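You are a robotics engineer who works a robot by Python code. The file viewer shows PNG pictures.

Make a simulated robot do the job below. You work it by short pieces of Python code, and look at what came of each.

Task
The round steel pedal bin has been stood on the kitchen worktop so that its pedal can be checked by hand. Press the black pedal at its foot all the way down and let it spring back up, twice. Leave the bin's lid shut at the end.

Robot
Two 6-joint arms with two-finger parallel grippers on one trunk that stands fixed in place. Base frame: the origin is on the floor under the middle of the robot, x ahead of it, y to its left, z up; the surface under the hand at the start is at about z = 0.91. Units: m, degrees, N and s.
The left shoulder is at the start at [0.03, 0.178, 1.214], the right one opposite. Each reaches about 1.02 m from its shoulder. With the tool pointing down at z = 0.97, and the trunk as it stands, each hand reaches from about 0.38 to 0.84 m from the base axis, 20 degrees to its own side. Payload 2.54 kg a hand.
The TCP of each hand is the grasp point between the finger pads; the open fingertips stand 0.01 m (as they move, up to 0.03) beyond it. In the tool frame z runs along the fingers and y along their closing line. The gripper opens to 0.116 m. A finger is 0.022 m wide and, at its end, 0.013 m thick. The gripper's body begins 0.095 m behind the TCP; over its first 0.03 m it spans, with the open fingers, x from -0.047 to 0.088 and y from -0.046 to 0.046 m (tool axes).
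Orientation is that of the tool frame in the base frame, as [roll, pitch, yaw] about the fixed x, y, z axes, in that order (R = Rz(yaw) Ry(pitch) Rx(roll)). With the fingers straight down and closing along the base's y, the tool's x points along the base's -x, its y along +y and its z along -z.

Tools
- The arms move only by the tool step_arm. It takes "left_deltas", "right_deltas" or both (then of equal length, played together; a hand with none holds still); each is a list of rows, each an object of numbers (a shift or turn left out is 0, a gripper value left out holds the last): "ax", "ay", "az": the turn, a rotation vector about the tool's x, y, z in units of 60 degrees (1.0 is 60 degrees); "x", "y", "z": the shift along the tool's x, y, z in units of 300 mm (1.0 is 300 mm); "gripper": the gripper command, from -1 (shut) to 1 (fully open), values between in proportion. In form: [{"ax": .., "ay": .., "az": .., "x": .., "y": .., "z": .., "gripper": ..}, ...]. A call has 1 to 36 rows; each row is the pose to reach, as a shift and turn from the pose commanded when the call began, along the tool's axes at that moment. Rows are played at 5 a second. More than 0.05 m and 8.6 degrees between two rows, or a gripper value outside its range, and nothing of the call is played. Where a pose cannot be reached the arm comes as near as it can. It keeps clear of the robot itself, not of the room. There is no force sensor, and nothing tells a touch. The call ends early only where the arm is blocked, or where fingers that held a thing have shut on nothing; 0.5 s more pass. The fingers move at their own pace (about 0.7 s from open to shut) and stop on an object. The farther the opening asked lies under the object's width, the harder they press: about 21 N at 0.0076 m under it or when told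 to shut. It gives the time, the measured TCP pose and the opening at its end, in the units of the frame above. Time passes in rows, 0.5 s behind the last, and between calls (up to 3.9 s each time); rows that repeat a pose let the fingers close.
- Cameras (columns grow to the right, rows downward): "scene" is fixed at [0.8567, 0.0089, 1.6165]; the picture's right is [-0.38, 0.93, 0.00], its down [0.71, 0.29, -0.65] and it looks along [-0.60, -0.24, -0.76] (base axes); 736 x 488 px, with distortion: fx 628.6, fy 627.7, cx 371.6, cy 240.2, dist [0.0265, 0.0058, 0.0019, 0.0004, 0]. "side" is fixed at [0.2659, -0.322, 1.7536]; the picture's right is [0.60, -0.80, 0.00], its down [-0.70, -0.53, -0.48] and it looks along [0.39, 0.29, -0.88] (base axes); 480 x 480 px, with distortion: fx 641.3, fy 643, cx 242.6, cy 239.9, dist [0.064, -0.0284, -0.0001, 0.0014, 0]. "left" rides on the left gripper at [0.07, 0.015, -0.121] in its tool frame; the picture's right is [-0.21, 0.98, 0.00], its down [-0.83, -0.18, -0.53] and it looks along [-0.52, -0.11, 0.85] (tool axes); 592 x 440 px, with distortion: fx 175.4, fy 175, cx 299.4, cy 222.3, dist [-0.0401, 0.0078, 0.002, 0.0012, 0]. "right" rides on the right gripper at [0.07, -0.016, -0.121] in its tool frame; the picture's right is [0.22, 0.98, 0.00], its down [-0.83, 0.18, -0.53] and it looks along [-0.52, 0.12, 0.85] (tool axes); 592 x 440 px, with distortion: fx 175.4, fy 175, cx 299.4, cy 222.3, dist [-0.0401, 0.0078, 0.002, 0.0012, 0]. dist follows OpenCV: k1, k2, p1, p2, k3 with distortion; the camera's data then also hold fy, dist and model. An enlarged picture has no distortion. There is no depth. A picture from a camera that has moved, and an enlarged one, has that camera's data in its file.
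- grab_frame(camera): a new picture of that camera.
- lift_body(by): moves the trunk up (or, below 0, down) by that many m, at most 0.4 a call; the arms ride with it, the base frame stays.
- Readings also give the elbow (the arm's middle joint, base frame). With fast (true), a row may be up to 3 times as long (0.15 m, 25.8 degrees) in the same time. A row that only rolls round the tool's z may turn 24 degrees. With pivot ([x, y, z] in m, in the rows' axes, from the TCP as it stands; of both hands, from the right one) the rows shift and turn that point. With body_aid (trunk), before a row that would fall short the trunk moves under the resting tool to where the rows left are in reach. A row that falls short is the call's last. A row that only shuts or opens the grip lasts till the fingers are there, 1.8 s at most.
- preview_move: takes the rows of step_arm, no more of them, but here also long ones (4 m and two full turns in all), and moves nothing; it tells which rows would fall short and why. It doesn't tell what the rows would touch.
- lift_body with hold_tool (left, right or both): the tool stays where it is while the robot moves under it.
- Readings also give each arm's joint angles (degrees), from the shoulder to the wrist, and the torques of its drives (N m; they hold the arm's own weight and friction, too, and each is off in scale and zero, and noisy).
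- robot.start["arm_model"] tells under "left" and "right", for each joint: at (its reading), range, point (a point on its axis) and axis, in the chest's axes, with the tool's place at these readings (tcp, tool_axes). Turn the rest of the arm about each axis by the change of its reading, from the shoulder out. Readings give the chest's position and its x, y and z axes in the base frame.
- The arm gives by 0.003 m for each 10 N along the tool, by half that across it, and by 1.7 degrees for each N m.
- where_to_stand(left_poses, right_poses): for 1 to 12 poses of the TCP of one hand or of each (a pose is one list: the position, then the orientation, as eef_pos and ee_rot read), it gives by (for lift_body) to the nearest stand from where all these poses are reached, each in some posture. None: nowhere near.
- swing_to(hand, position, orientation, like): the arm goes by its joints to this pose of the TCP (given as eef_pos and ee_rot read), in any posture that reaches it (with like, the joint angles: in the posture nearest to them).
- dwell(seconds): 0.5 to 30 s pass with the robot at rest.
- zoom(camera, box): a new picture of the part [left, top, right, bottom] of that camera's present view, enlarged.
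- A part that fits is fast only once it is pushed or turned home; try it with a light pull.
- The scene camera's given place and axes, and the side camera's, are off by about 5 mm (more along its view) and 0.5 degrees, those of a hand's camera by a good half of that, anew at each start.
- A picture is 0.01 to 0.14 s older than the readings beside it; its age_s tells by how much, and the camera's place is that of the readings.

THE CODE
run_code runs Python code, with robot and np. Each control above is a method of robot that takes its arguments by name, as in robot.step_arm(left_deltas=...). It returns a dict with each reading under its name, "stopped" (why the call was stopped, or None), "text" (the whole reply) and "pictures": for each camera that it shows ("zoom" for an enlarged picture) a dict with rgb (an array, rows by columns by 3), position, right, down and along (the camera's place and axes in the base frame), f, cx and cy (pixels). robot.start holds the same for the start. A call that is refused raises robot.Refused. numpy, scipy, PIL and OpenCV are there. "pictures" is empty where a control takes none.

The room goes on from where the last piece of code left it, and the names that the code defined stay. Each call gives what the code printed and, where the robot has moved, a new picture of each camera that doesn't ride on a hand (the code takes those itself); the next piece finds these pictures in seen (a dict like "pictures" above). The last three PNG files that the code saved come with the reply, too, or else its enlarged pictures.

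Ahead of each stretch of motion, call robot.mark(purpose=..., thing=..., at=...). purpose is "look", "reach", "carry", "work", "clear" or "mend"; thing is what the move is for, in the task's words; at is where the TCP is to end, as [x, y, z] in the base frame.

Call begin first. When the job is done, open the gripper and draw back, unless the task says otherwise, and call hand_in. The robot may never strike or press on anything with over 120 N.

Request:
begin()

```text
The code runs in /workdir/runs/start0.
time_s: 0.0
left_eef_pos: [0.4618, 0.0122, 1.1532]
left_ee_rot: [-179.9, -0.1, -180.0]
left_finger_gap: 0.1162
left_joint angles: [-21.1, 12.3, 0.0, 119.3, 0.0, 89.9, 21.1]
left_joint torques: [-0.05, -14.5, 0.03, -10.6, 0.07, -0.08, 0.22]
left_elbow: [0.0981, 0.1511, 1.557]
right_eef_pos: [0.351, -0.3228, 1.2349]
right_ee_rot: [180.0, -0.1, -180.0]
right_finger_gap: 0.1159
right_joint angles: [24.3, -11.1, 0.0, 104.1, 0.0, 89.9, -24.3]
right_joint torques: [-0.15, -7.84, 0.37, -11.66, -0.06, -0.01, 0.11]
right_elbow: [-0.0329, -0.1505, 1.5631]
trunk travel left (down, up): [-0.262, 0.278]
chest position: [0.0021, -0.0001, 1.2124]
chest axes: [[1.0, 0.0002, -0.0019], [-0.0002, 1.0, 0.0007], [0.0019, -0.0007, 1.0]]
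at 0 s; pictures: scene, side
```

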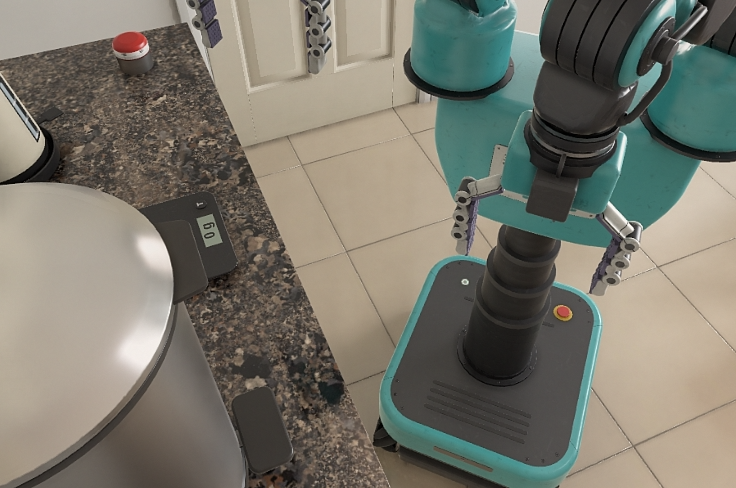

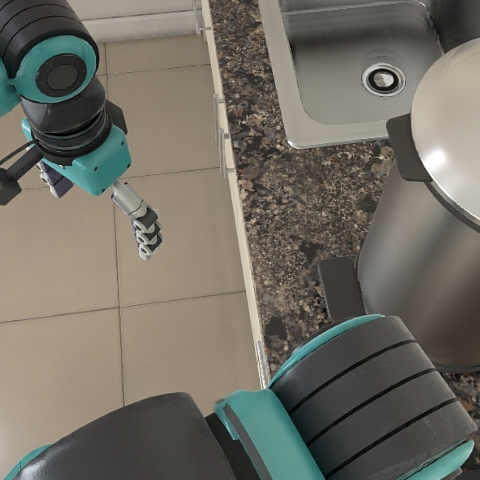

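```python
from PIL import Image
import cv2
print(robot.start.keys())
print(robot.start['arm_model'])
for k,p in robot.start['pictures'].items():
    print(k,{a:b for a,b in p.items() if a!='rgb'})
L=robot.grab_frame(camera='left')['pictures']['left']
R=robot.grab_frame(camera='right')['pictures']['right']
print({a:b for a,b in L.items() if a!='rgb'})
Image.fromarray(L['rgb']).resize((1184,880),Image.LANCZOS).save('L.png')
Image.fromarray(R['rgb']).resize((1184,880),Image.LANCZOS).save('R.png')
```

```text
dict_keys(['stopped', 'text', 'time_s', 'left_eef_pos', 'left_ee_rot', 'left_finger_gap', 'left_joint angles', 'left_joint torques', 'left_elbow', 'right_eef_pos', 'right_ee_rot', 'right_finger_gap', 'right_joint angles', 'right_joint torques', 'right_elbow', 'trunk travel left (down, up)', 'chest position', 'chest axes', 'pictures', 'arm_model'])
{'left': {'at': [-21.08, 12.3, 0.0, 119.34, -0.02, 89.95, 21.08], 'range': [[-129.0, 129.0], [-52.0, 84.0], [0.0, 0.0], [28.0, 167.0], [-164.0, 164.0], [-115.0, 115.0], [-172.0, 172.0]], 'point': [[0.028, 0.1788, -0.1625], [0.0277, 0.1789, 0.0012], [0.0486, 0.1709, 0.1049], [0.0973, 0.1521, 0.3469], [0.3631, 0.0497, 0.1876], [0.4564, 0.0137, 0.1878], [0.4566, 0.0137, 0.1228]], 'axis': [[-0.0019, 0.0007, 1.0], [0.0, 0.0, 0.0], [0.0, 0.0, 0.0], [0.0, 0.0, 0.0], [-0.9331, 0.3596, -0.002], [0.3596, 0.9331, 0.0004], [-0.0029, 0.0007, 1.0]], 'slides': [False, False, False, False, False, False, False], 'tcp': [0.4571, 0.0135, -0.0572], 'tool_axes': [[-1.0, -0.0002, -0.0029], [-0.0002, 1.0, -0.0007], [0.0029, -0.0007, -1.0]]}, 'right': {'at': [24.32, -11.06, 0.0, 104.09, 0.02, 89.95, -24.33], 'range': [[-129.0, 129.0], [-52.0, 84.0], [0.0, 0.0], [28.0, 167.0], [-164.0, 164.0], [-115.0, 115.0], [-172.0, 172.0]], 'point': [[0.028, -0.1774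, -0.1623], [0.0277, -0.1773, 0.0015], [0.0089, -0.1689, 0.1056], [-0.0348, -0.1492, 0.3484], [0.2539, -0.2796, 0.2696], [0.345, -0.3207, 0.2698], [0.3452, -0.3208, 0.2048]], 'axis': [[0.0019, -0.0007, -1.0], [0.0, 0.0, 0.0], [0.0, 0.0, 0.0], [0.0, 0.0, 0.0], [0.9113, -0.4118, 0.002], [0.4118, 0.9113, 0.0005], [0.0029, -0.0007, -1.0]], 'slides': [False, False, False, False, False, False, False], 'tcp': [0.3457, -0.3209, 0.0248], 'tool_axes': [[-1.0, -0.0002, -0.0029], [-0.0002, 1.0, -0.0007], [0.0029, -0.0007, -1.0]]}}
scene {'position': array([0.8567, 0.0089, 1.6165]), 'right': array([-0.3763,  0.9265,  0.    ]), 'down': array([ 0.7069,  0.2871, -0.6465]), 'along': array([-0.5989, -0.2433, -0.7629]), 'f': 628.6, 'cx': 371.6, 'cy': 240.2, 'fy': 627.7, 'dist': array([0.0265, 0.0058, 0.0019, 0.0004, 0.    ]), 'model': 'radial', 'age_s': 0.079}
right {'position': array([ 0.2806, -0.3394,  1.3559]), 'right': array([-0.216 ,  0.9764,  0.0013]), 'down': array([0.8263, 0.1821, 0.533 ]), 'along': array([ 0.5203,  0.1162, -0.8461]), 'f': 175.4, 'cx': 299.4, 'cy': 222.3, 'fy': 175.0, 'dist': array([-0.0401,  0.0078,  0.002 ,  0.0012,  0.    ]), 'model': 'radial', 'age_s': 0.026}
left {'position': array([0.3904, 0.0276, 1.2724]), 'right': array([0.2147, 0.9767, 0.    ]), 'down': array([ 0.8256, -0.1815,  0.5342]), 'along': array([ 0.5218, -0.1147, -0.8453]), 'f': 175.4, 'cx': 299.4, 'cy': 222.3, 'fy': 175.0, 'dist': array([-0.0401,  0.0078,  0.002 ,  0.0012,  0.    ]), 'model': 'radial', 'age_s': 0.055}
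side {'position': array([ 0.2659, -0.322 ,  1.7536]), 'right': array([ 0.6, -0.8,  0. ]), 'down': array([-0.7005, -0.5253, -0.4831]), 'along': array([ 0.3865,  0.2899, -0.8756]), 'f': 641.3, 'cx': 242.6, 'cy': 239.9, 'fy': 643.0, 'dist': array([ 0.064 , -0.0284, -0.0001,  0.0014,  0.    ]), 'model': 'radial', 'age_s': 0.127}
{'position': array([0.3904, 0.0276, 1.2724]), 'right': array([0.2147, 0.9767, 0.    ]), 'down': array([ 0.8256, -0.1815,  0.5342]), 'along': array([ 0.5218, -0.1147, -0.8453]), 'f': 175.4, 'cx': 299.4, 'cy': 222.3, 'fy': 175.0, 'dist': array([-0.0401,  0.0078,  0.002 ,  0.0012,  0.    ]), 'model': 'radial', 'age_s': 0.055}
at 0 s; pictures: L.png, R.png
```

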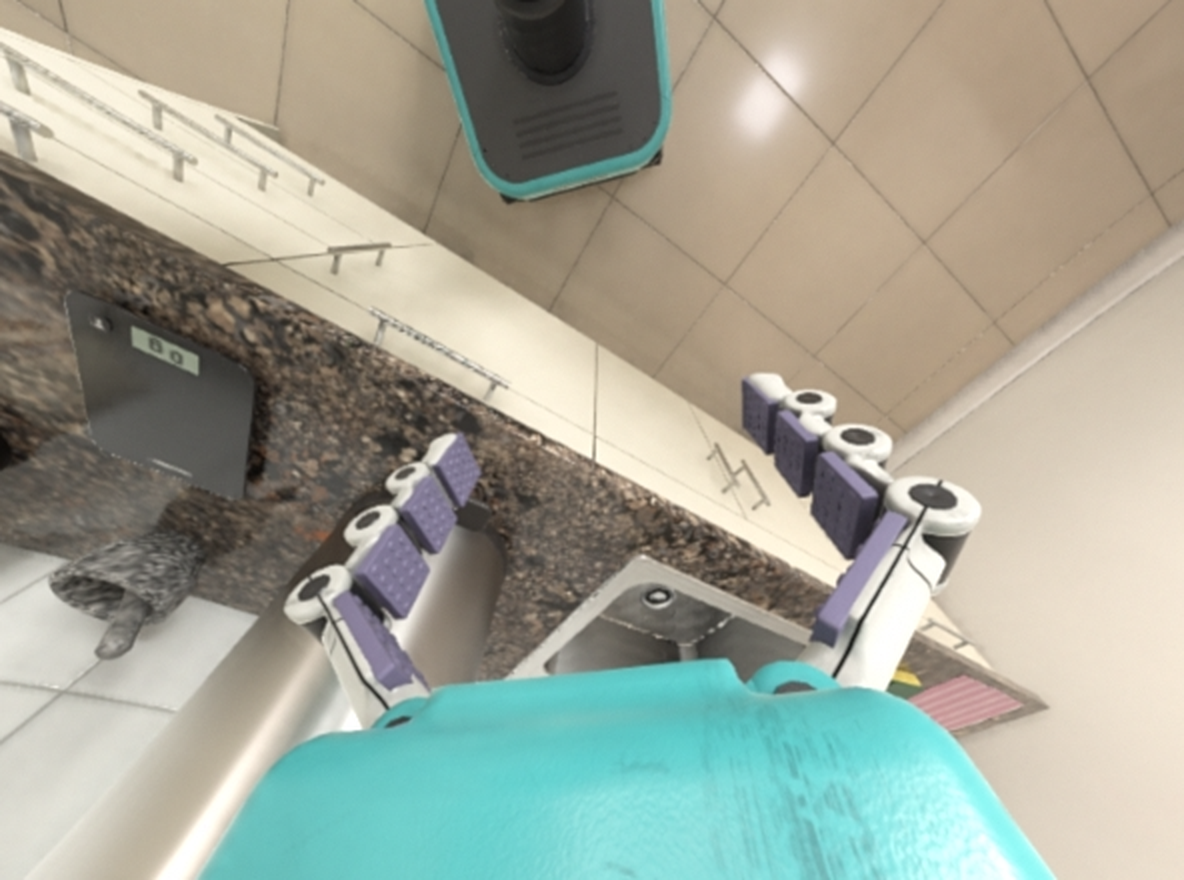

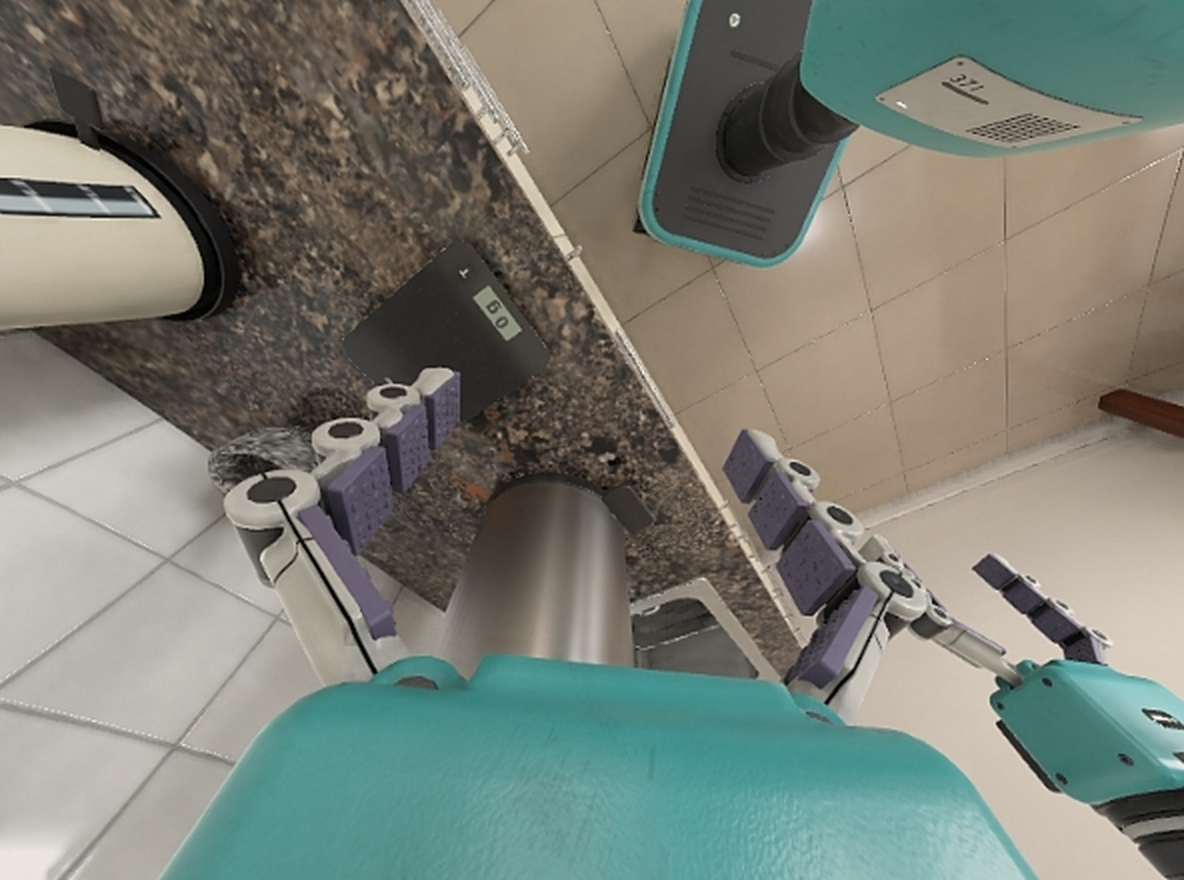

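```python
z1=robot.zoom(camera='scene',box=[200,368,320,488])['pictures']['zoom']
z2=robot.zoom(camera='side',box=[290,235,390,335])['pictures']['zoom']
for p in (z1,z2): print({a:b for a,b in p.items() if a!='rgb'},p['rgb'].shape)
```

```text
{'position': array([0.8567, 0.0089, 1.6165]), 'right': array([-0.3763,  0.9265,  0.    ]), 'down': array([ 0.7069,  0.2871, -0.6465]), 'along': array([-0.5989, -0.2433, -0.7629]), 'f': 2565.9, 'cx': 821.6, 'cy': -519.9, 'age_s': 0.079} (486, 736, 3)
{'position': array([ 0.2659, -0.322 ,  1.7536]), 'right': array([ 0.6, -0.8,  0. ]), 'down': array([-0.7005, -0.5253, -0.4831]), 'along': array([ 0.3865,  0.2899, -0.8756]), 'f': 3092.9, 'cx': -228.0, 'cy': 23.3, 'age_s': 0.127} (480, 480, 3)
at 0 s; pictures: 004_zoom.png, 005_zoom.png
```

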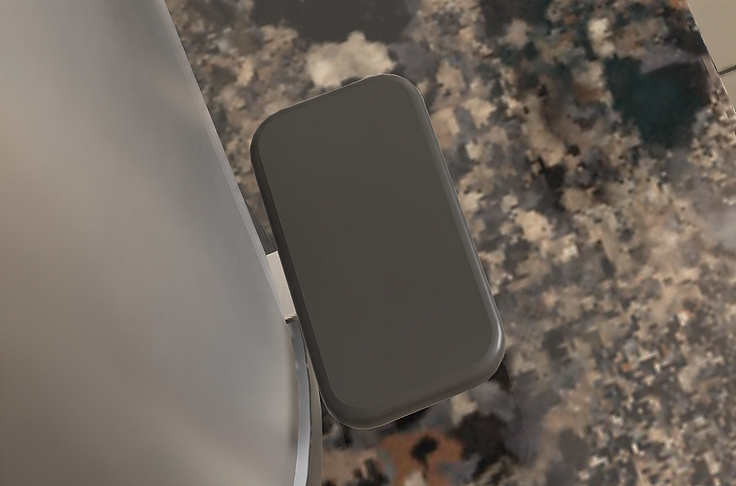

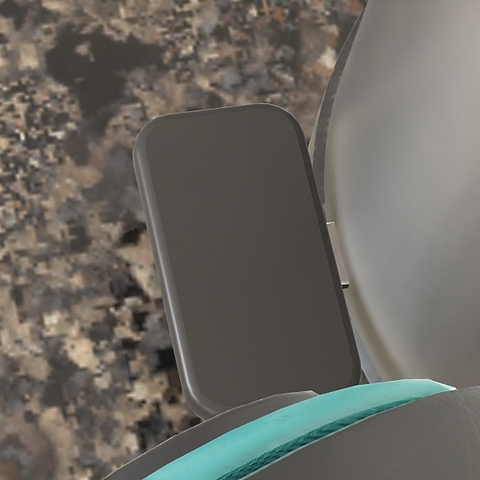

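```python
def ray(p,uv):
    u,v=uv
    if 'dist' in p and p['dist'] is not None:
        K=np.array([[p['f'],0,p['cx']],[0,p.get('fy',p['f']),p['cy']],[0,0,1]])
        x,y=cv2.undistortPoints(np.array([[[u,v]]],float),K,np.array(p['dist'],float))[0,0]
    else:
        x=(u-p['cx'])/p['f'];y=(v-p['cy'])/p['f']
    d=x*np.array(p['right'])+y*np.array(p['down'])+np.array(p['along'])
    return np.array(p['position']),d/np.linalg.norm(d)
def tri(*obs):
    A=np.zeros((3,3));b=np.zeros(3);rs=[]
    for p,uv in obs:
        o,d=ray(p,uv);M=np.eye(3)-np.outer(d,d);A+=M;b+=M@o;rs.append((o,M))
    X=np.linalg.solve(A,b)
    return X.round(4),[round(float(np.linalg.norm(M@(X-o))),4) for o,M in rs]
def onz(p,uv,z):
    o,d=ray(p,uv);return (o+d*(z-o[2])/d[2]).round(4)
def proj(p,X):
    X=np.atleast_2d(X)-np.array(p['position'])
    C=np.stack([X@np.array(p['right']),X@np.array(p['down']),X@np.array(p['along'])],1)
    K=np.array([[p['f'],0,p['cx']],[0,p.get('fy',p['f']),p['cy']],[0,0,1]])
    return cv2.projectPoints(C,np.zeros(3),np.zeros(3),K,np.array(p.get('dist',np.zeros(5)),float))[0][:,0]
S0=robot.start['pictures']['scene'];D0=robot.start['pictures']['side']
print('centre',tri((z1,(377,245)),(z2,(247,258))))
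print('far-out corner',tri((z1,(503,362)),(z2,(140,120))))
print('far-in corner',tri((z1,(338,420)),(z2,(290,100))))
print('lever far',tri((z1,(293,318)),(z2,(327,223))))
print('lever near',tri((z1,(277,251)),(z2,(340,283))))
z3=robot.zoom(camera='scene',box=[0,160,330,488])['pictures']['zoom']
z4=robot.zoom(camera='side',box=[280,20,480,260])['pictures']['zoom']
z5=robot.zoom(camera='right',box=[270,220,350,280])['pictures']['zoom']
```

```text
centre (array([ 0.6354, -0.2106,  0.9602]), [0.001, 0.001])
far-out corner (array([ 0.6521, -0.1635,  0.964 ]), [0.0005, 0.0005])
far-in corner (array([ 0.682 , -0.1949,  0.9666]), [0.0005, 0.0005])
lever far (array([ 0.6601, -0.2225,  0.9564]), [0.0008, 0.0008])
lever near (array([ 0.6459, -0.2354,  0.9574]), [0.0008, 0.0008])
at 0 s; pictures: 006_zoom.png, 007_zoom.png, 008_zoom.png
```

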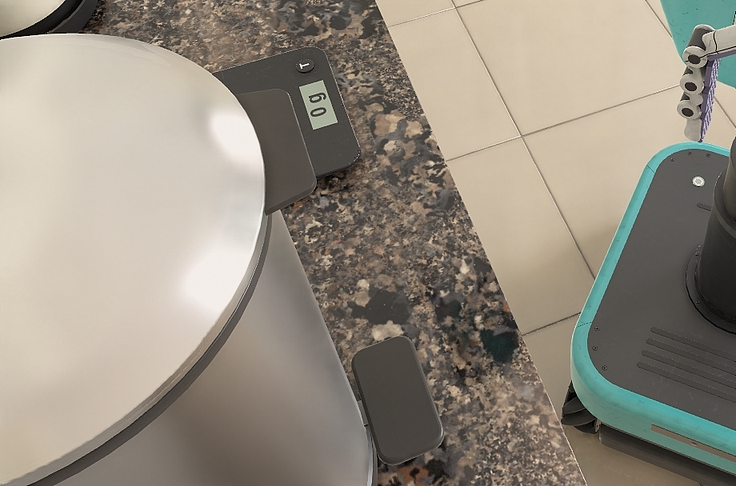

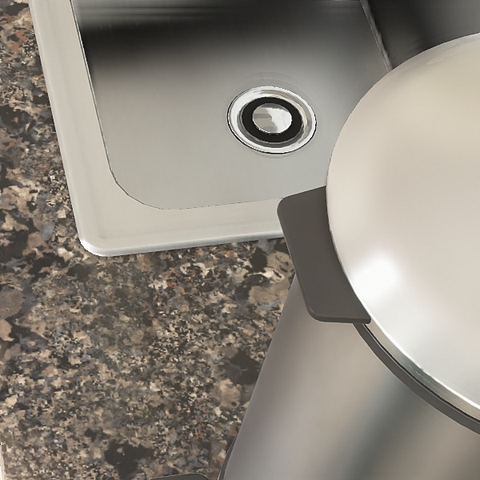

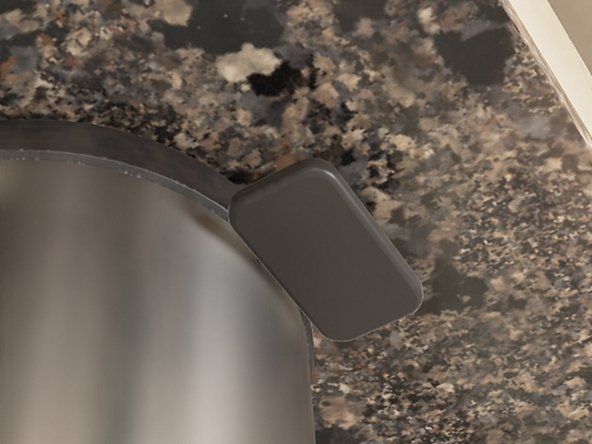

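```python
print('centre3',tri((z1,(377,245)),(z2,(247,258)),(z5,(326,253))))
print('tab far',tri((z3,(314,188)),(z4,(279,200))))
print('tab near',tri((z3,(287,90)),(z4,(312,317))))
print('tab far root',tri((z3,(266,210)),(z4,(326,187))))
# worktop features
print('dark blob',tri((z3,(385,303)),(z2,(95,70)),(z5,(455,285))))
print('light blob',tri((z1,(347,62)),(z5,(247,62))))
print('green blob',tri((z1,(660,98)),(z5,(478,50))))
for uv in [(252,125),(412,62),(503,365),(335,425)]: print(onz(z1,uv,0.962))
for uv in [(186,24),(243,150),(296,272),(389,486)]: print('edge',onz(S0,uv,0.91))
for uv in [(210,0),(236,170),(268,370)]: print('edge side',onz(D0,uv,0.91))
z6=robot.zoom(camera='left',box=[150,200,290,305])['pictures']['zoom']
z7=robot.zoom(camera='right',box=[200,210,360,330])['pictures']['zoom']
z8=robot.zoom(camera='side',box=[290,210,480,400])['pictures']['zoom']
```

```text
centre3 (array([ 0.6347, -0.2123,  0.9543]), [0.0019, 0.004, 0.0034])
tab far (array([ 0.6652, -0.1923,  1.2692]), [0.0018, 0.0018])
tab near (array([ 0.6171, -0.2383,  1.2677]), [0.0019, 0.0019])
tab far root (array([ 0.6844, -0.206 ,  1.2699]), [0.0024, 0.0024])
dark blob (array([ 0.5987, -0.1912,  1.0437]), [0.0311, 0.0318, 0.0308])
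light blob (array([ 0.5715, -0.2617,  0.9133]), [0.0003, 0.0003])
green blob (array([ 0.5461, -0.1695,  0.9119]), [0.0001, 0.0001])
[ 0.6179 -0.2576  0.962 ]
[ 0.5843 -0.2258  0.962 ]
[ 0.652  -0.1633  0.962 ]
[ 0.682  -0.1959  0.962 ]
edge [-0.0981 -0.7936  0.91  ]
edge [ 0.1992 -0.4908  0.91  ]
edge [ 0.3968 -0.2931  0.91  ]
edge [ 0.624 -0.065  0.91 ]
edge side [1.0108 0.3133 0.91  ]
edge side [0.7337 0.042  0.91  ]
edge side [ 0.4989 -0.1899  0.91  ]
at 0 s; pictures: 009_zoom.png, 010_zoom.png, 011_zoom.png
```

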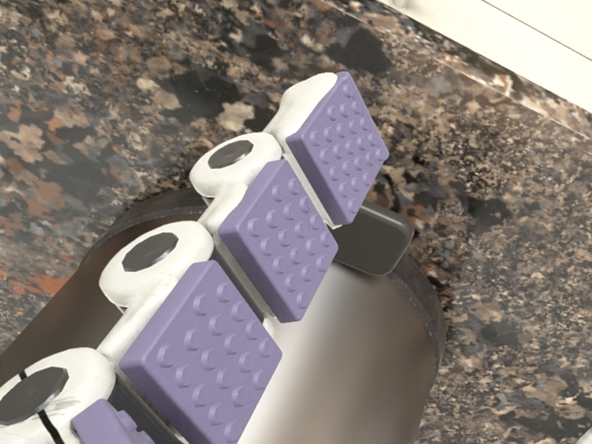

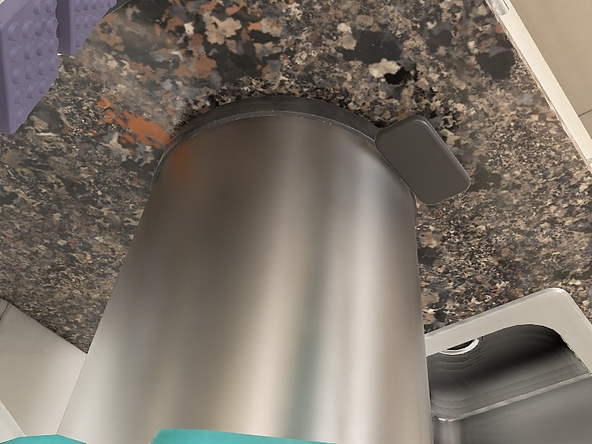

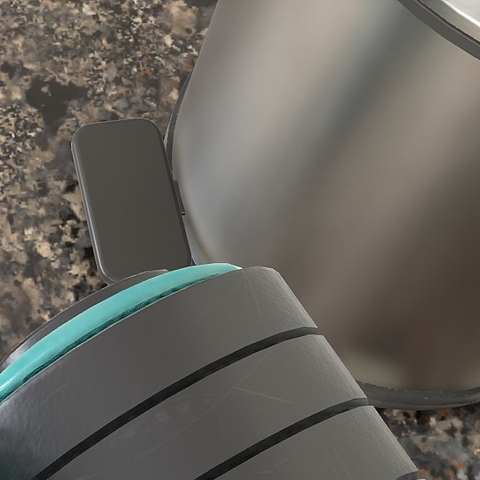

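```python
from scipy.spatial.transform import Rotation as Rot, Slerp
def circ(P):
    P=np.array(P)[:,:2];A=np.c_[2*P,np.ones(len(P))];s=np.linalg.lstsq(A,(P**2).sum(1),rcond=None)[0]
    r=np.sqrt(s[2]+s[0]**2+s[1]**2);return s[:2].round(4),round(r,4),(np.linalg.norm(P-s[:2],axis=1)-r).round(4)
print('lid scene',circ([onz(z3,uv,1.275) for uv in [(0,39),(80,34),(160,48),(225,85),(265,180),(245,285),(180,372),(100,432),(10,483)]]))
print('lid side',circ([onz(z4,uv,1.275) for uv in [(478,33),(400,65),(345,120),(327,190),(345,275),(400,355),(478,415)]]))
print('base right',circ([onz(z7,uv,0.912) for uv in [(170,143),(210,110),(280,96),(340,106),(375,125)]]))
n=np.array([-0.685,0.728,0]);n/=np.linalg.norm(n);up=np.array([0,0,1.])
PC=np.array([0.635,-0.211,0.958])
def toolR(th):
    th=np.radians(th);z=-n*np.sin(th)-up*np.cos(th);x=n*np.cos(th)-up*np.sin(th);return Rot.from_matrix(np.c_[x,np.cross(z,x),z])
RT=toolR(27);print(RT.as_euler('xyz',degrees=True))
zt=RT.as_matrix()[:,2]
cmdP=np.array(robot.start['left_eef_pos']);cmdR=Rot.from_euler('xyz',robot.start['left_ee_rot'],degrees=True)
def rows(poses,P0,R0):
    out=[]
    for P,Rr,g in poses:
        d=R0.inv().apply(np.array(P)-P0)/0.3;a=(R0.inv()*Rr).as_rotvec(degrees=True)/60
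        r=dict(x=d[0],y=d[1],z=d[2],ax=a[0],ay=a[1],az=a[2])
        if g is not None:r['gripper']=g
        out.append({k:float(v) for k,v in r.items()})
    return out
tip=PC+0.004*n+0.035*up
pre=tip-0.03*zt
print(pre)
N=14
c1=cmdP+(pre-cmdP)*0.35;c1[2]=cmdP[2]-0.015;c2=pre+0.035*n+0.06*up
sl=Slerp([0,1],Rot.concatenate([cmdR,RT]))
poses=[]
for i in range(1,N+1):
    t=i/N;s=t*t*(3-2*t)
    P=(1-s)**3*cmdP+3*(1-s)**2*s*c1+3*(1-s)*s*s*c2+s**3*pre
    poses.append((P,sl(s),max(-1,1-2*i/8)))
rw=rows(poses,cmdP,cmdR)
print(np.array([p[0] for p in poses]).round(3))
print(robot.preview_move(left_deltas=rw)['text'])
print(robot.preview_move(left_deltas=rw+rows([(pre-0.07*up,RT,None)],cmdP,cmdR))['text'])
```

```text
lid scene (array([ 0.7416, -0.3093]), np.float64(0.1217), array([ 0.0015, -0.0005, -0.0012, -0.0003, -0.0007,  0.002 ,  0.0012,
       -0.0014, -0.0007]))
lid side (array([ 0.7399, -0.3233]), np.float64(0.128), array([-0.0002, -0.    ,  0.0008, -0.0003, -0.0004,  0.    ,  0.0002]))
base right (array([ 0.7439, -0.3177]), np.float64(0.1258), array([-0.    ,  0.0002, -0.0004,  0.0005, -0.0002]))
[-180.           27.          133.25692965]
[ 0.62292572 -0.19816777  1.0197302 ]
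[[ 0.464  0.009  1.153]
 [ 0.471 -0.     1.15 ]
 [ 0.483 -0.015  1.146]
 [ 0.498 -0.035  1.139]
 [ 0.515 -0.059  1.13 ]
 [ 0.535 -0.085  1.118]
 [ 0.555 -0.111  1.103]
 [ 0.573 -0.136  1.087]
 [ 0.589 -0.157  1.071]
 [ 0.603 -0.174  1.055]
 [ 0.612 -0.186  1.041]
 [ 0.618 -0.193  1.03 ]
 [ 0.622 -0.197  1.022]
 [ 0.623 -0.198  1.02 ]]
every row is in reach
every row is in reach
at 0 s; pictures: scene, side
```

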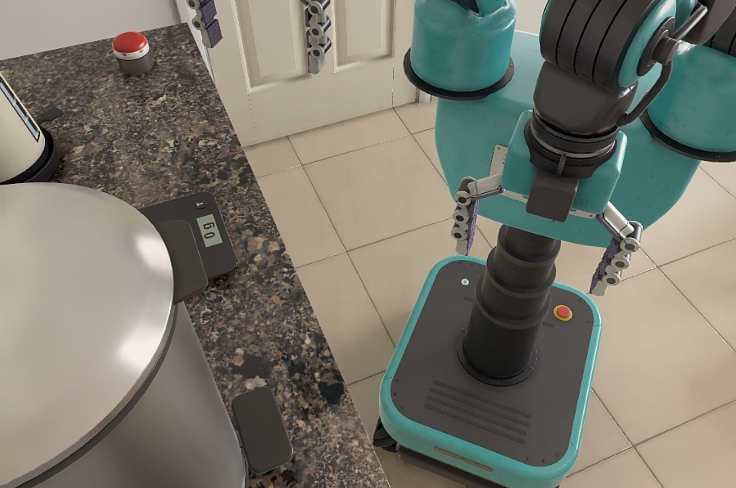

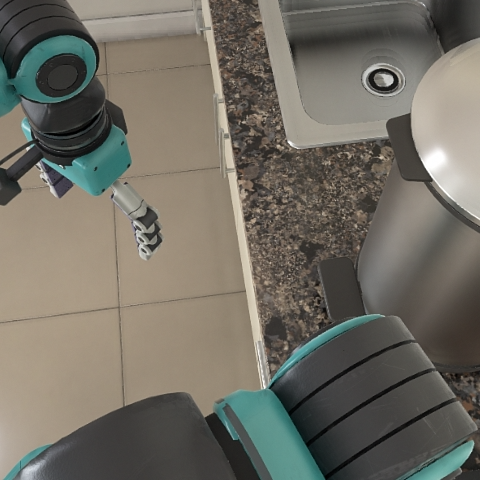

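```python
robot.mark(purpose='reach',thing='black pedal',at=pre.round(4).tolist())
r=robot.step_arm(left_deltas=rw)
print(r['text'])
cmdP=pre.copy();cmdR=RT
r_pre=r
a1=robot.zoom(camera='scene',box=[200,330,400,488])['pictures']['zoom']
a2=robot.zoom(camera='side',box=[270,190,410,330])['pictures']['zoom']
a3=robot.zoom(camera='left',box=[220,150,380,290])['pictures']['zoom']
a4=robot.zoom(camera='right',box=[280,220,390,300])['pictures']['zoom']
def mont(ps,name):
    h=max(p['rgb'].shape[0] for p in ps)
    Image.fromarray(np.concatenate([np.pad(p['rgb'],((0,h-p['rgb'].shape[0]),(0,0),(0,0))) for p in ps],1)).save(name)
mont([a1,a2],'m1.png');mont([a3],'m2.png');mont([a4],'m3.png')
```

```text
time_s: 4.0
left_eef_pos: [0.6229, -0.1976, 1.0216]
left_ee_rot: [179.8, 26.9, 133.2]
left_finger_gap: 0.0
left_joint angles: [-29.9, 45.2, 0.0, 132.6, 8.2, 64.2, -18.8]
left_joint torques: [-0.58, -23.58, 0.24, -10.61, 0.21, -0.97, 0.17]
left_elbow: [0.249, 0.0528, 1.4662]
right_eef_pos: [0.3509, -0.3234, 1.2358]
right_ee_rot: [179.9, -0.1, -180.0]
right_finger_gap: 0.1159
right_joint angles: [24.4, -11.2, 0.0, 104.0, 0.0, 90.0, -24.4]
right_joint torques: [-0.01, -7.87, 0.46, -11.56, -0.04, -0.03, 0.1]
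right_elbow: [-0.0329, -0.1505, 1.5631]
left joints allow a turn about the tool's z of: [150.0, -190.0]
trunk travel left (down, up): [-0.262, 0.278]
chest position: [0.003, -0.0011, 1.2125]
chest axes: [[1.0, 0.0, -0.0024], [0.0, 1.0, 0.0011], [0.0024, -0.0011, 1.0]]
at 4 s; pictures: scene, side, m1.png, m2.png, m3.png
```

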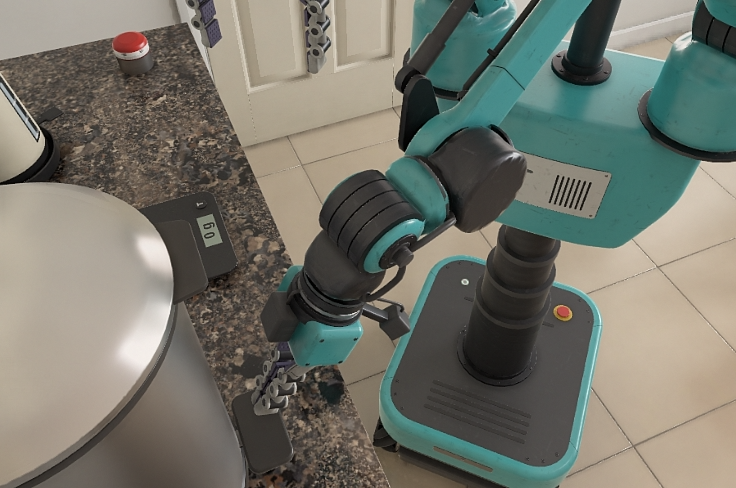

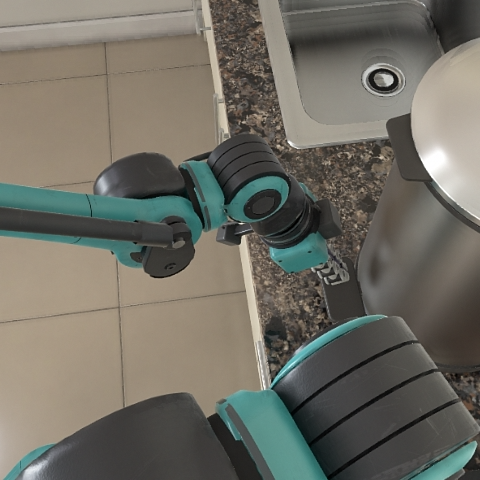

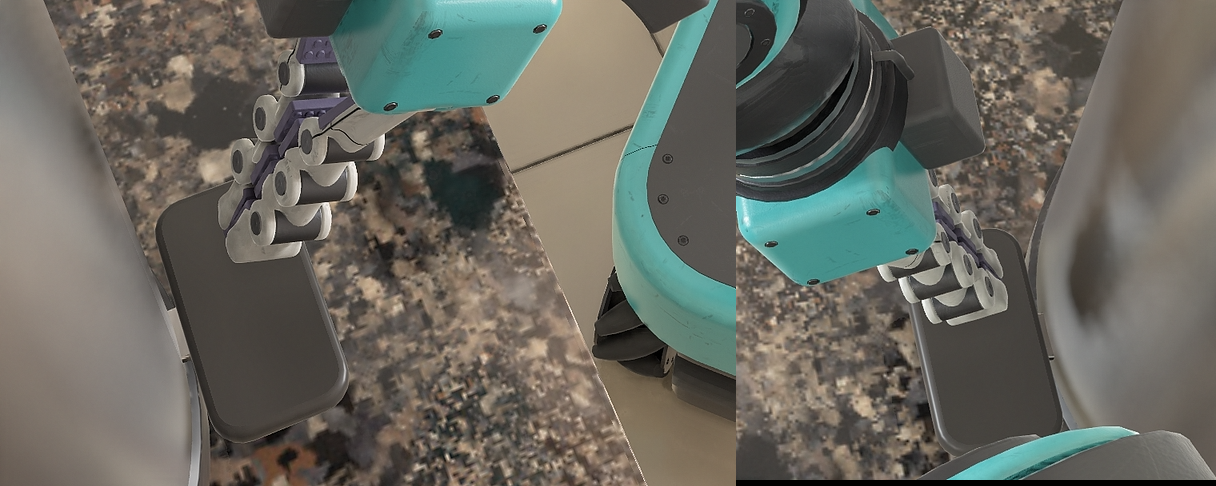

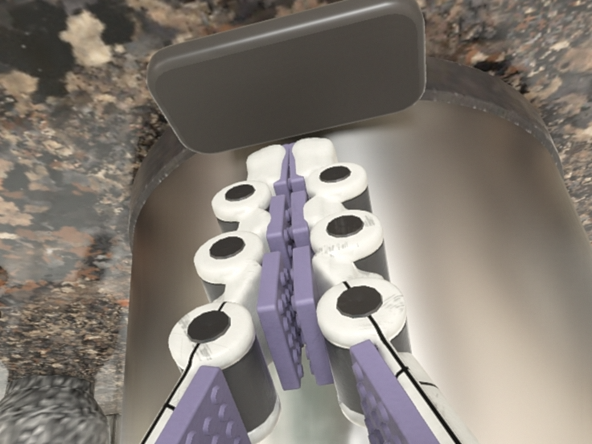

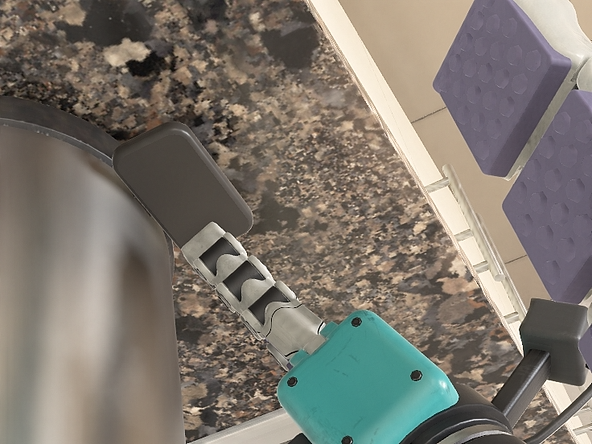

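```python
Pm=np.array(r['left_eef_pos']);Rm=Rot.from_euler('xyz',r['left_ee_rot'],degrees=True)
o,d=ray(a3,(288,145));ot=Rm.inv().apply(o-Pm);dt=Rm.inv().apply(d)
print('tip +x edge tool',ot+dt*(0.011-ot[0])/dt[0])
X,e=tri((a1,(226,232)),(a2,(1001-736,277)));print('tip -x edge',X,e,Rm.inv().apply(X-Pm))
for uv in [(181,250),(214,222)]:
    o,d=ray(a4,uv);ot=Rm.inv().apply(o-Pm);dt=Rm.inv().apply(d);print('right cam',ot+dt*(-0.011-ot[1])/dt[1])
# pedal edges from left camera
for z in (0.952,0.956,0.960):
    print(z,[onz(a3,uv,z)[:2].tolist() for uv in [(143,62),(422,0),(425,103),(182,160)]])
print(tri((a3,(287,87)),(z1,(377,245)),(z2,(247,258)),(z5,(326,255))))
print(tri((a3,(287,87)),(z5,(326,255))))
b1=robot.zoom(camera='left',box=[230,120,370,230])['pictures']['zoom']
b2=robot.zoom(camera='right',box=[285,232,340,272])['pictures']['zoom']
```

```text
tip +x edge tool [ 0.011      -0.00025359  0.02335663]
tip -x edge [ 0.6353 -0.2111  1.0159] [0.0004, 0.0004] [-0.01376729 -0.00024887  0.01337534]
right cam [-0.00953991 -0.011       0.02234536]
right cam [ 0.0133017  -0.011       0.02175687]
0.952 [[0.5886, -0.2254], [0.6559, -0.1635], [0.6888, -0.1965], [0.6191, -0.267]]
0.956 [[0.5876, -0.222], [0.653, -0.1618], [0.685, -0.1939], [0.6172, -0.2624]]
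0.96 [[0.5866, -0.2185], [0.6502, -0.1601], [0.6813, -0.1913], [0.6154, -0.2578]]
(array([ 0.6351, -0.212 ,  0.9545]), [0.0006, 0.0021, 0.0034, 0.0032])
(array([ 0.6366, -0.2137,  0.9508]), [0.0009, 0.0009])
at 4 s; pictures: 021_zoom.png, 022_zoom.png
```

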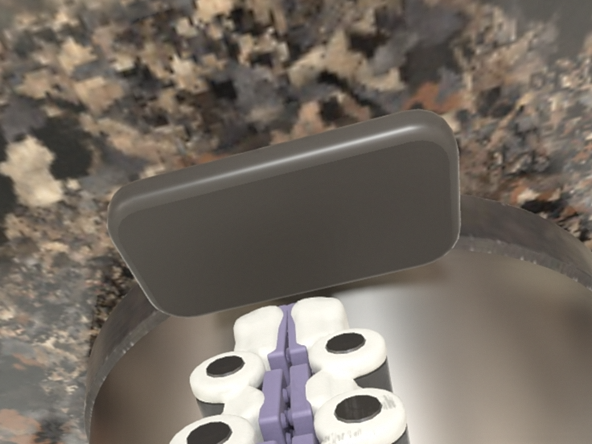

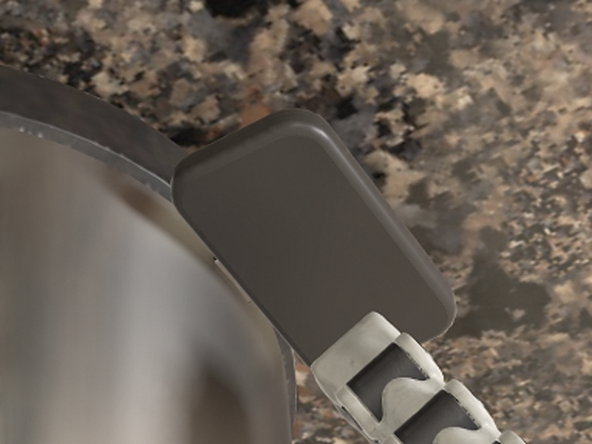

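```python
PC=np.array([0.635,-0.212,0.955])
XY=PC+0.007*n
def at(z,dn=0): 
    p=XY+dn*n;p[2]=z;return p
def go(pts,g=None):
    global cmdP
    rr=robot.step_arm(left_deltas=rows([(p,cmdR,g) for p in pts],cmdP,cmdR))
    cmdP=np.array(pts[-1]).copy()
    print('cmd',cmdP.round(4),'meas',rr['left_eef_pos'],rr['left_ee_rot'],'gap',rr['left_finger_gap'],'\n tq',rr['left_joint torques'],'chest',rr['chest position'],'t',rr['time_s'],rr['stopped'])
    return rr
def look():
    a=robot.zoom(camera='scene',box=[200,350,340,488])['pictures']['zoom']
    b=robot.zoom(camera='side',box=[290,235,390,335])['pictures']['zoom']
    c=robot.zoom(camera='left',box=[210,140,390,275])['pictures']['zoom']
    d=robot.zoom(camera='right',box=[270,220,350,280])['pictures']['zoom']
    mont([a,b],'m1.png');mont([c,d],'m2.png');return a,b,c,d
robot.mark(purpose='work',thing='black pedal',at=at(0.960).round(4).tolist())
r1=go([at(1.015,0.008),at(1.003,0.003),at(0.991,0.0005),at(0.982),at(0.975),at(0.969),at(0.964),at(0.960)])
k1=look()
```

```text
cmd [ 0.6302 -0.2069  0.96  ] meas [0.6291, -0.2063, 0.9646] [179.8, 27.2, 133.3] gap 0.0 
 tq [1.28, -22.11, 0.86, -6.36, -0.6, 0.9, 0.17] chest [0.0012, -0.0012, 1.2126] t 6.1 None
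at 6 s; pictures: scene, side, m1.png, m2.png
```

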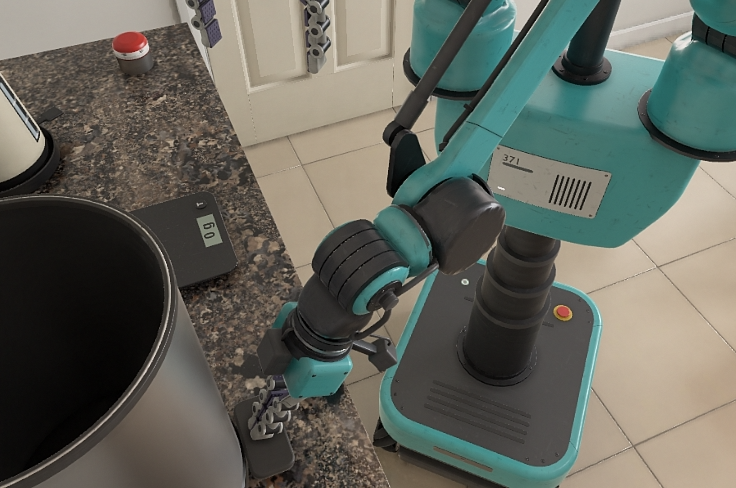

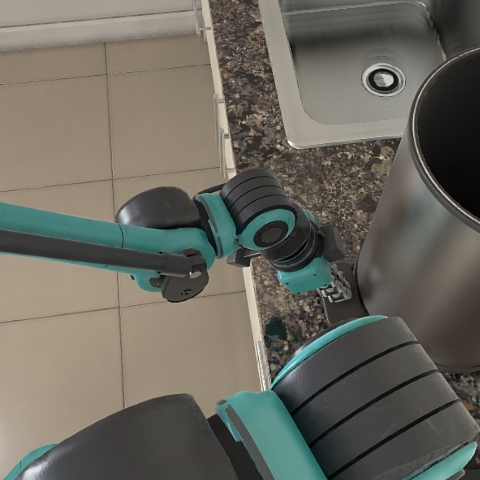

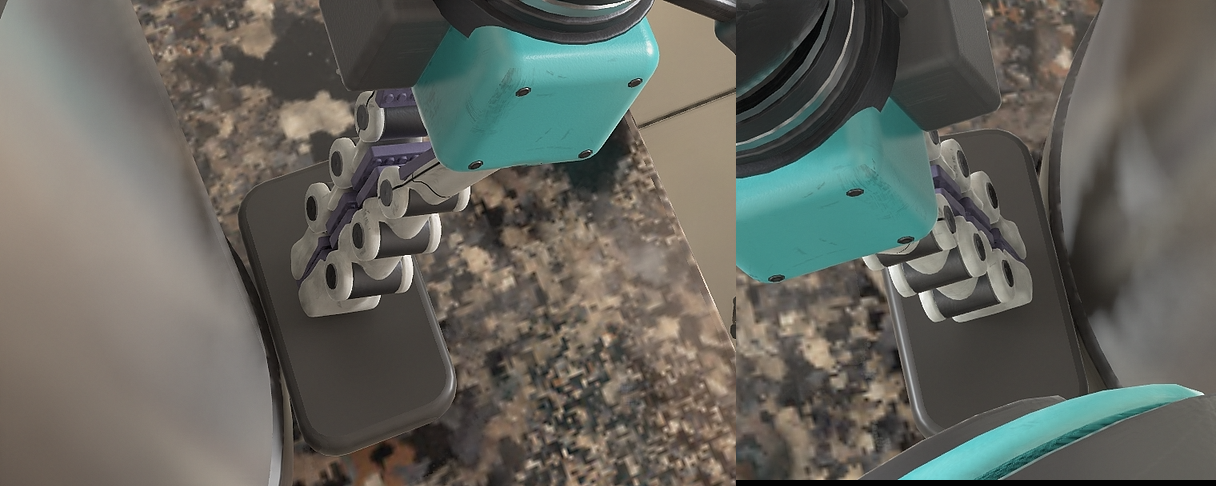

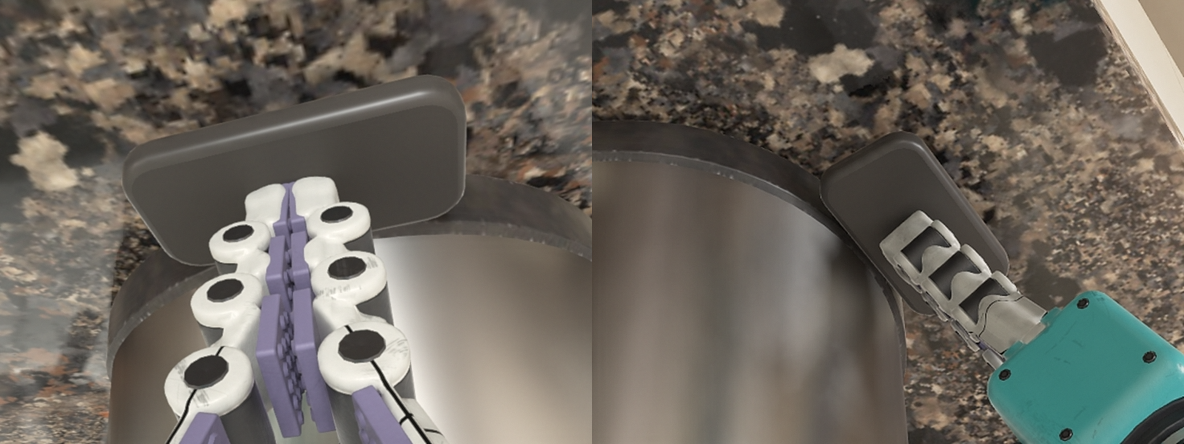

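```python
c0=onz(z5,(310,158),0.95)
for dz in (0.01,0.015,0.02,0.025): print(dz,proj(k1[3],c0-dz*up).round(1))
c1_=onz(z2,(262,104),0.958)
for dz in (0.01,0.015,0.02,0.025): print(dz,proj(k1[1],c1_-dz*up).round(1))
L1=robot.grab_frame(camera='left');print(L1['text']);L1=L1['pictures']['left']
R1=robot.grab_frame(camera='right')['pictures']['right']
mont([L1,R1],'m1.png')
S1=seen['scene'];D1=seen['side']
```

```text
0.01 [[303.6 141.8]]
0.015 [[302.8 134.3]]
0.02 [[302.1 126.9]]
0.025 [[301.5 119.7]]
0.01 [[257.1 119.5]]
0.015 [[254.8 127.3]]
0.02 [[252.4 135. ]]
0.025 [[250.2 142.6]]
taken
at 6 s; pictures: m1.png
```

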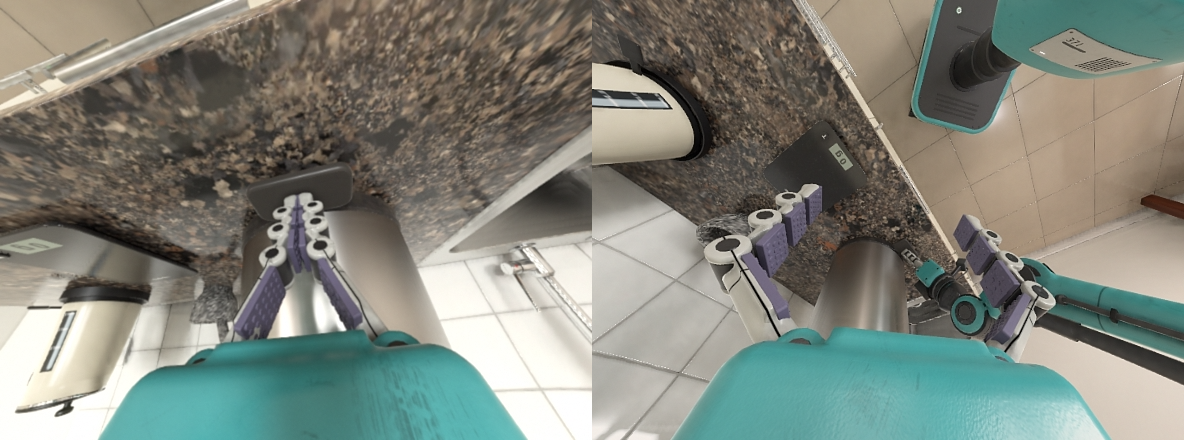

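```python
robot.mark(purpose='work',thing='black pedal',at=at(0.954).round(4).tolist())
r2=go([at(0.957),at(0.954)])
k2=look()
```

```text
cmd [ 0.6302 -0.2069  0.954 ] meas [0.6289, -0.2074, 0.9625] [-179.9, 27.4, 133.2] gap 0.0 
 tq [2.37, -20.33, 0.23, -3.96, -1.22, 2.12, 0.04] chest [0.0021, -0.002, 1.2129] t 6.7 None
at 7 s; pictures: scene, side, m1.png, m2.png
```

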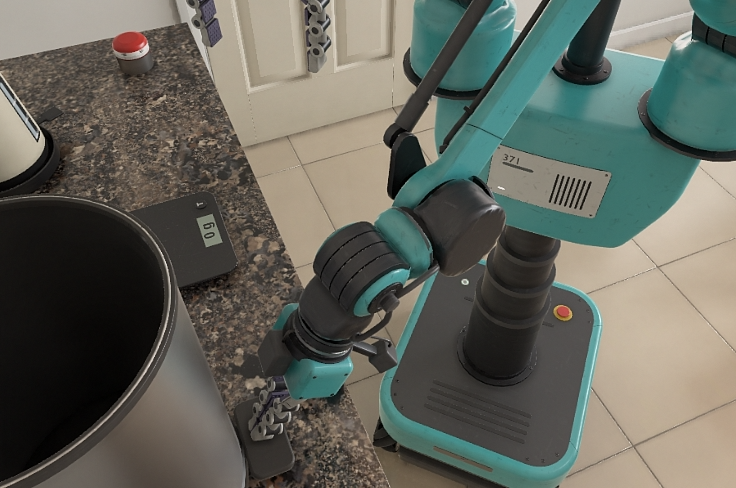

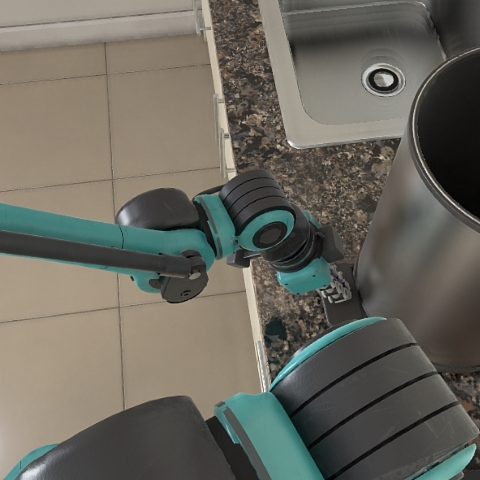

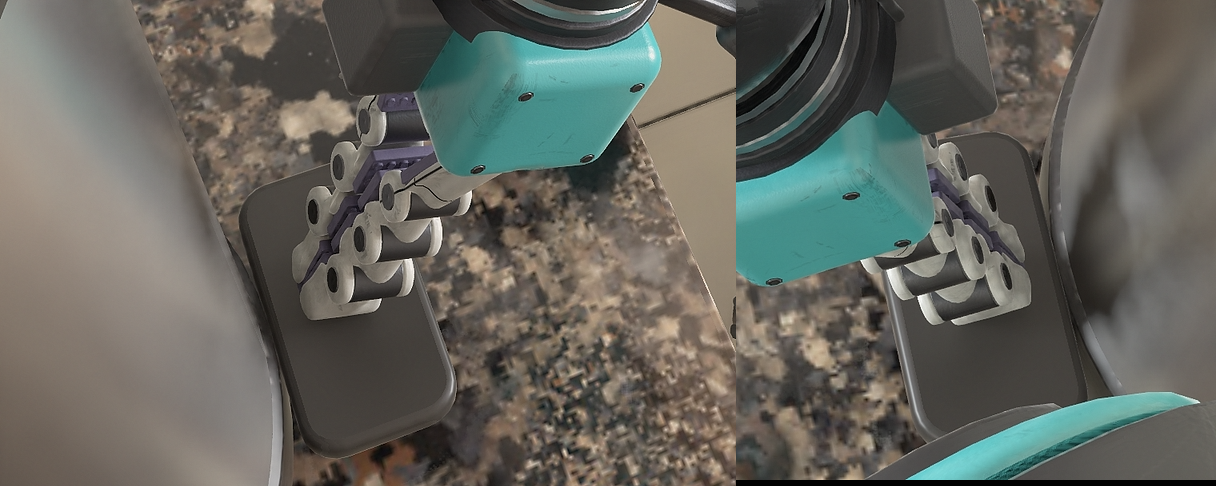

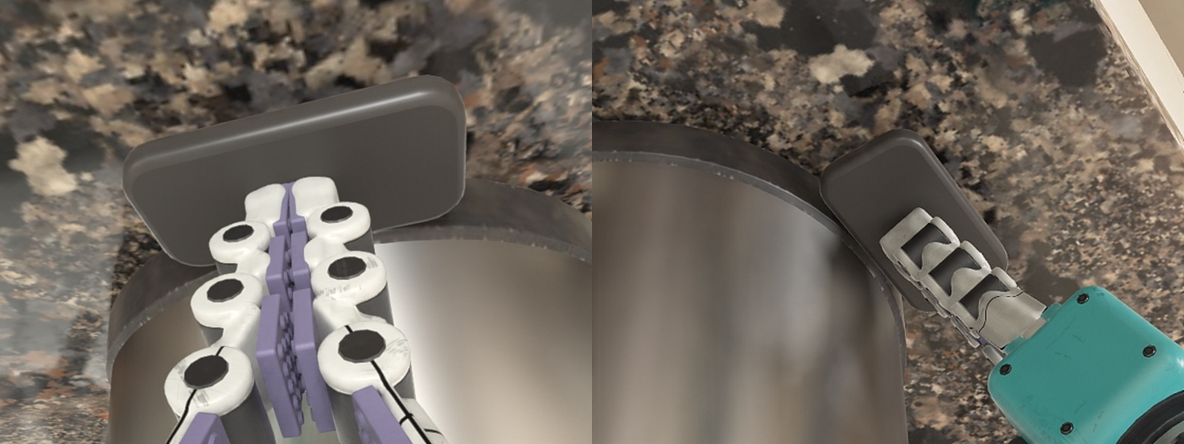

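```python
def shift(pa,pb,box):
    l,t,r_,b=box
    A=cv2.cvtColor(pa['rgb'],cv2.COLOR_RGB2GRAY).astype(np.float32);B=cv2.cvtColor(pb['rgb'],cv2.COLOR_RGB2GRAY).astype(np.float32)
    W=np.array([[1,0,l],[0,1,t]],np.float32)
    cc,W=cv2.findTransformECC(A[t:b,l:r_],B,W,cv2.MOTION_TRANSLATION,(3,100,1e-6),None,5)
    return (W[:,2]-[l,t]).round(2),round(cc,3)
S2=seen['scene'];D2=seen['side']
print('rim scene',shift(S1,S2,(20,190,175,300)),'rim side',shift(D1,D2,(400,40,478,230)))
k2b=look()
print('pedal k1->k2',shift(k1[1],k2[1],(240,120,300,160)),shift(k1[0],k2[0],(425,360,455,420)))
print('pedal k2->k2b',shift(k2[1],k2b[1],(240,120,300,160)),shift(k2[0],k2b[0],(425,360,455,420)))
```

```text
rim scene (array([0.  , 0.05]), 0.999) rim side (array([0.01, 0.  ]), 1.0)
pedal k1->k2 (array([-1.02,  1.82]), 0.959) (array([0.13, 2.9 ]), 0.984)
pedal k2->k2b (array([0.  , 0.03]), 0.999) (array([-0.21,  0.13]), 0.995)
at 7 s; pictures: m1.png, m2.png
```

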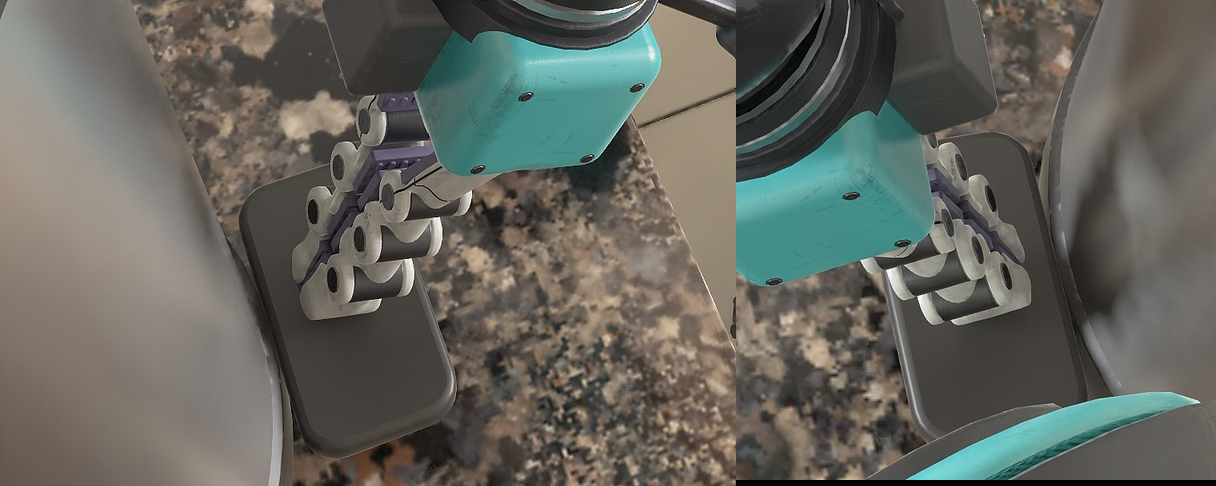

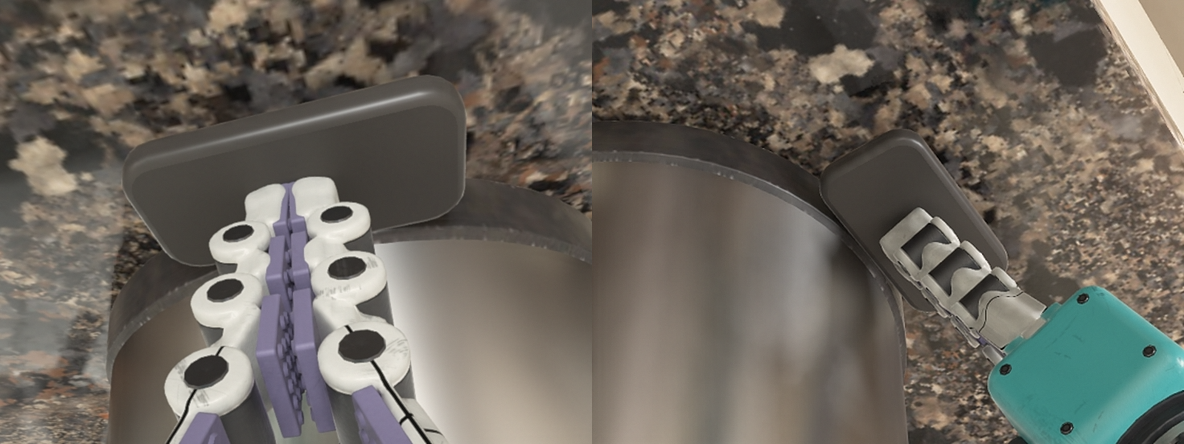

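```python
robot.mark(purpose='work',thing='black pedal',at=at(0.952).round(4).tolist())
r3=go([at(0.952)])
k3=look()
print('pedal k2->k3',shift(k2b[1],k3[1],(240,120,300,160)),shift(k2b[0],k3[0],(425,360,455,420)))
S3=robot.grab_frame(camera='scene')['pictures']['scene']
print('rim',shift(S2,S3,(20,190,175,300)))
```

```text
cmd [ 0.6302 -0.2069  0.952 ] meas [0.6289, -0.2074, 0.9624] [180.0, 27.7, 133.2] gap 0.0 
 tq [3.19, -18.78, 0.15, -2.27, -1.5, 3.05, -0.01] chest [0.0016, -0.0019, 1.2129] t 7.1 None
pedal k2->k3 (array([0.02, 0.03]), 0.999) (array([-0.18,  0.16]), 0.996)
rim (array([0.03, 0.01]), 0.999)
at 7 s; pictures: scene, side, m1.png, m2.png
```

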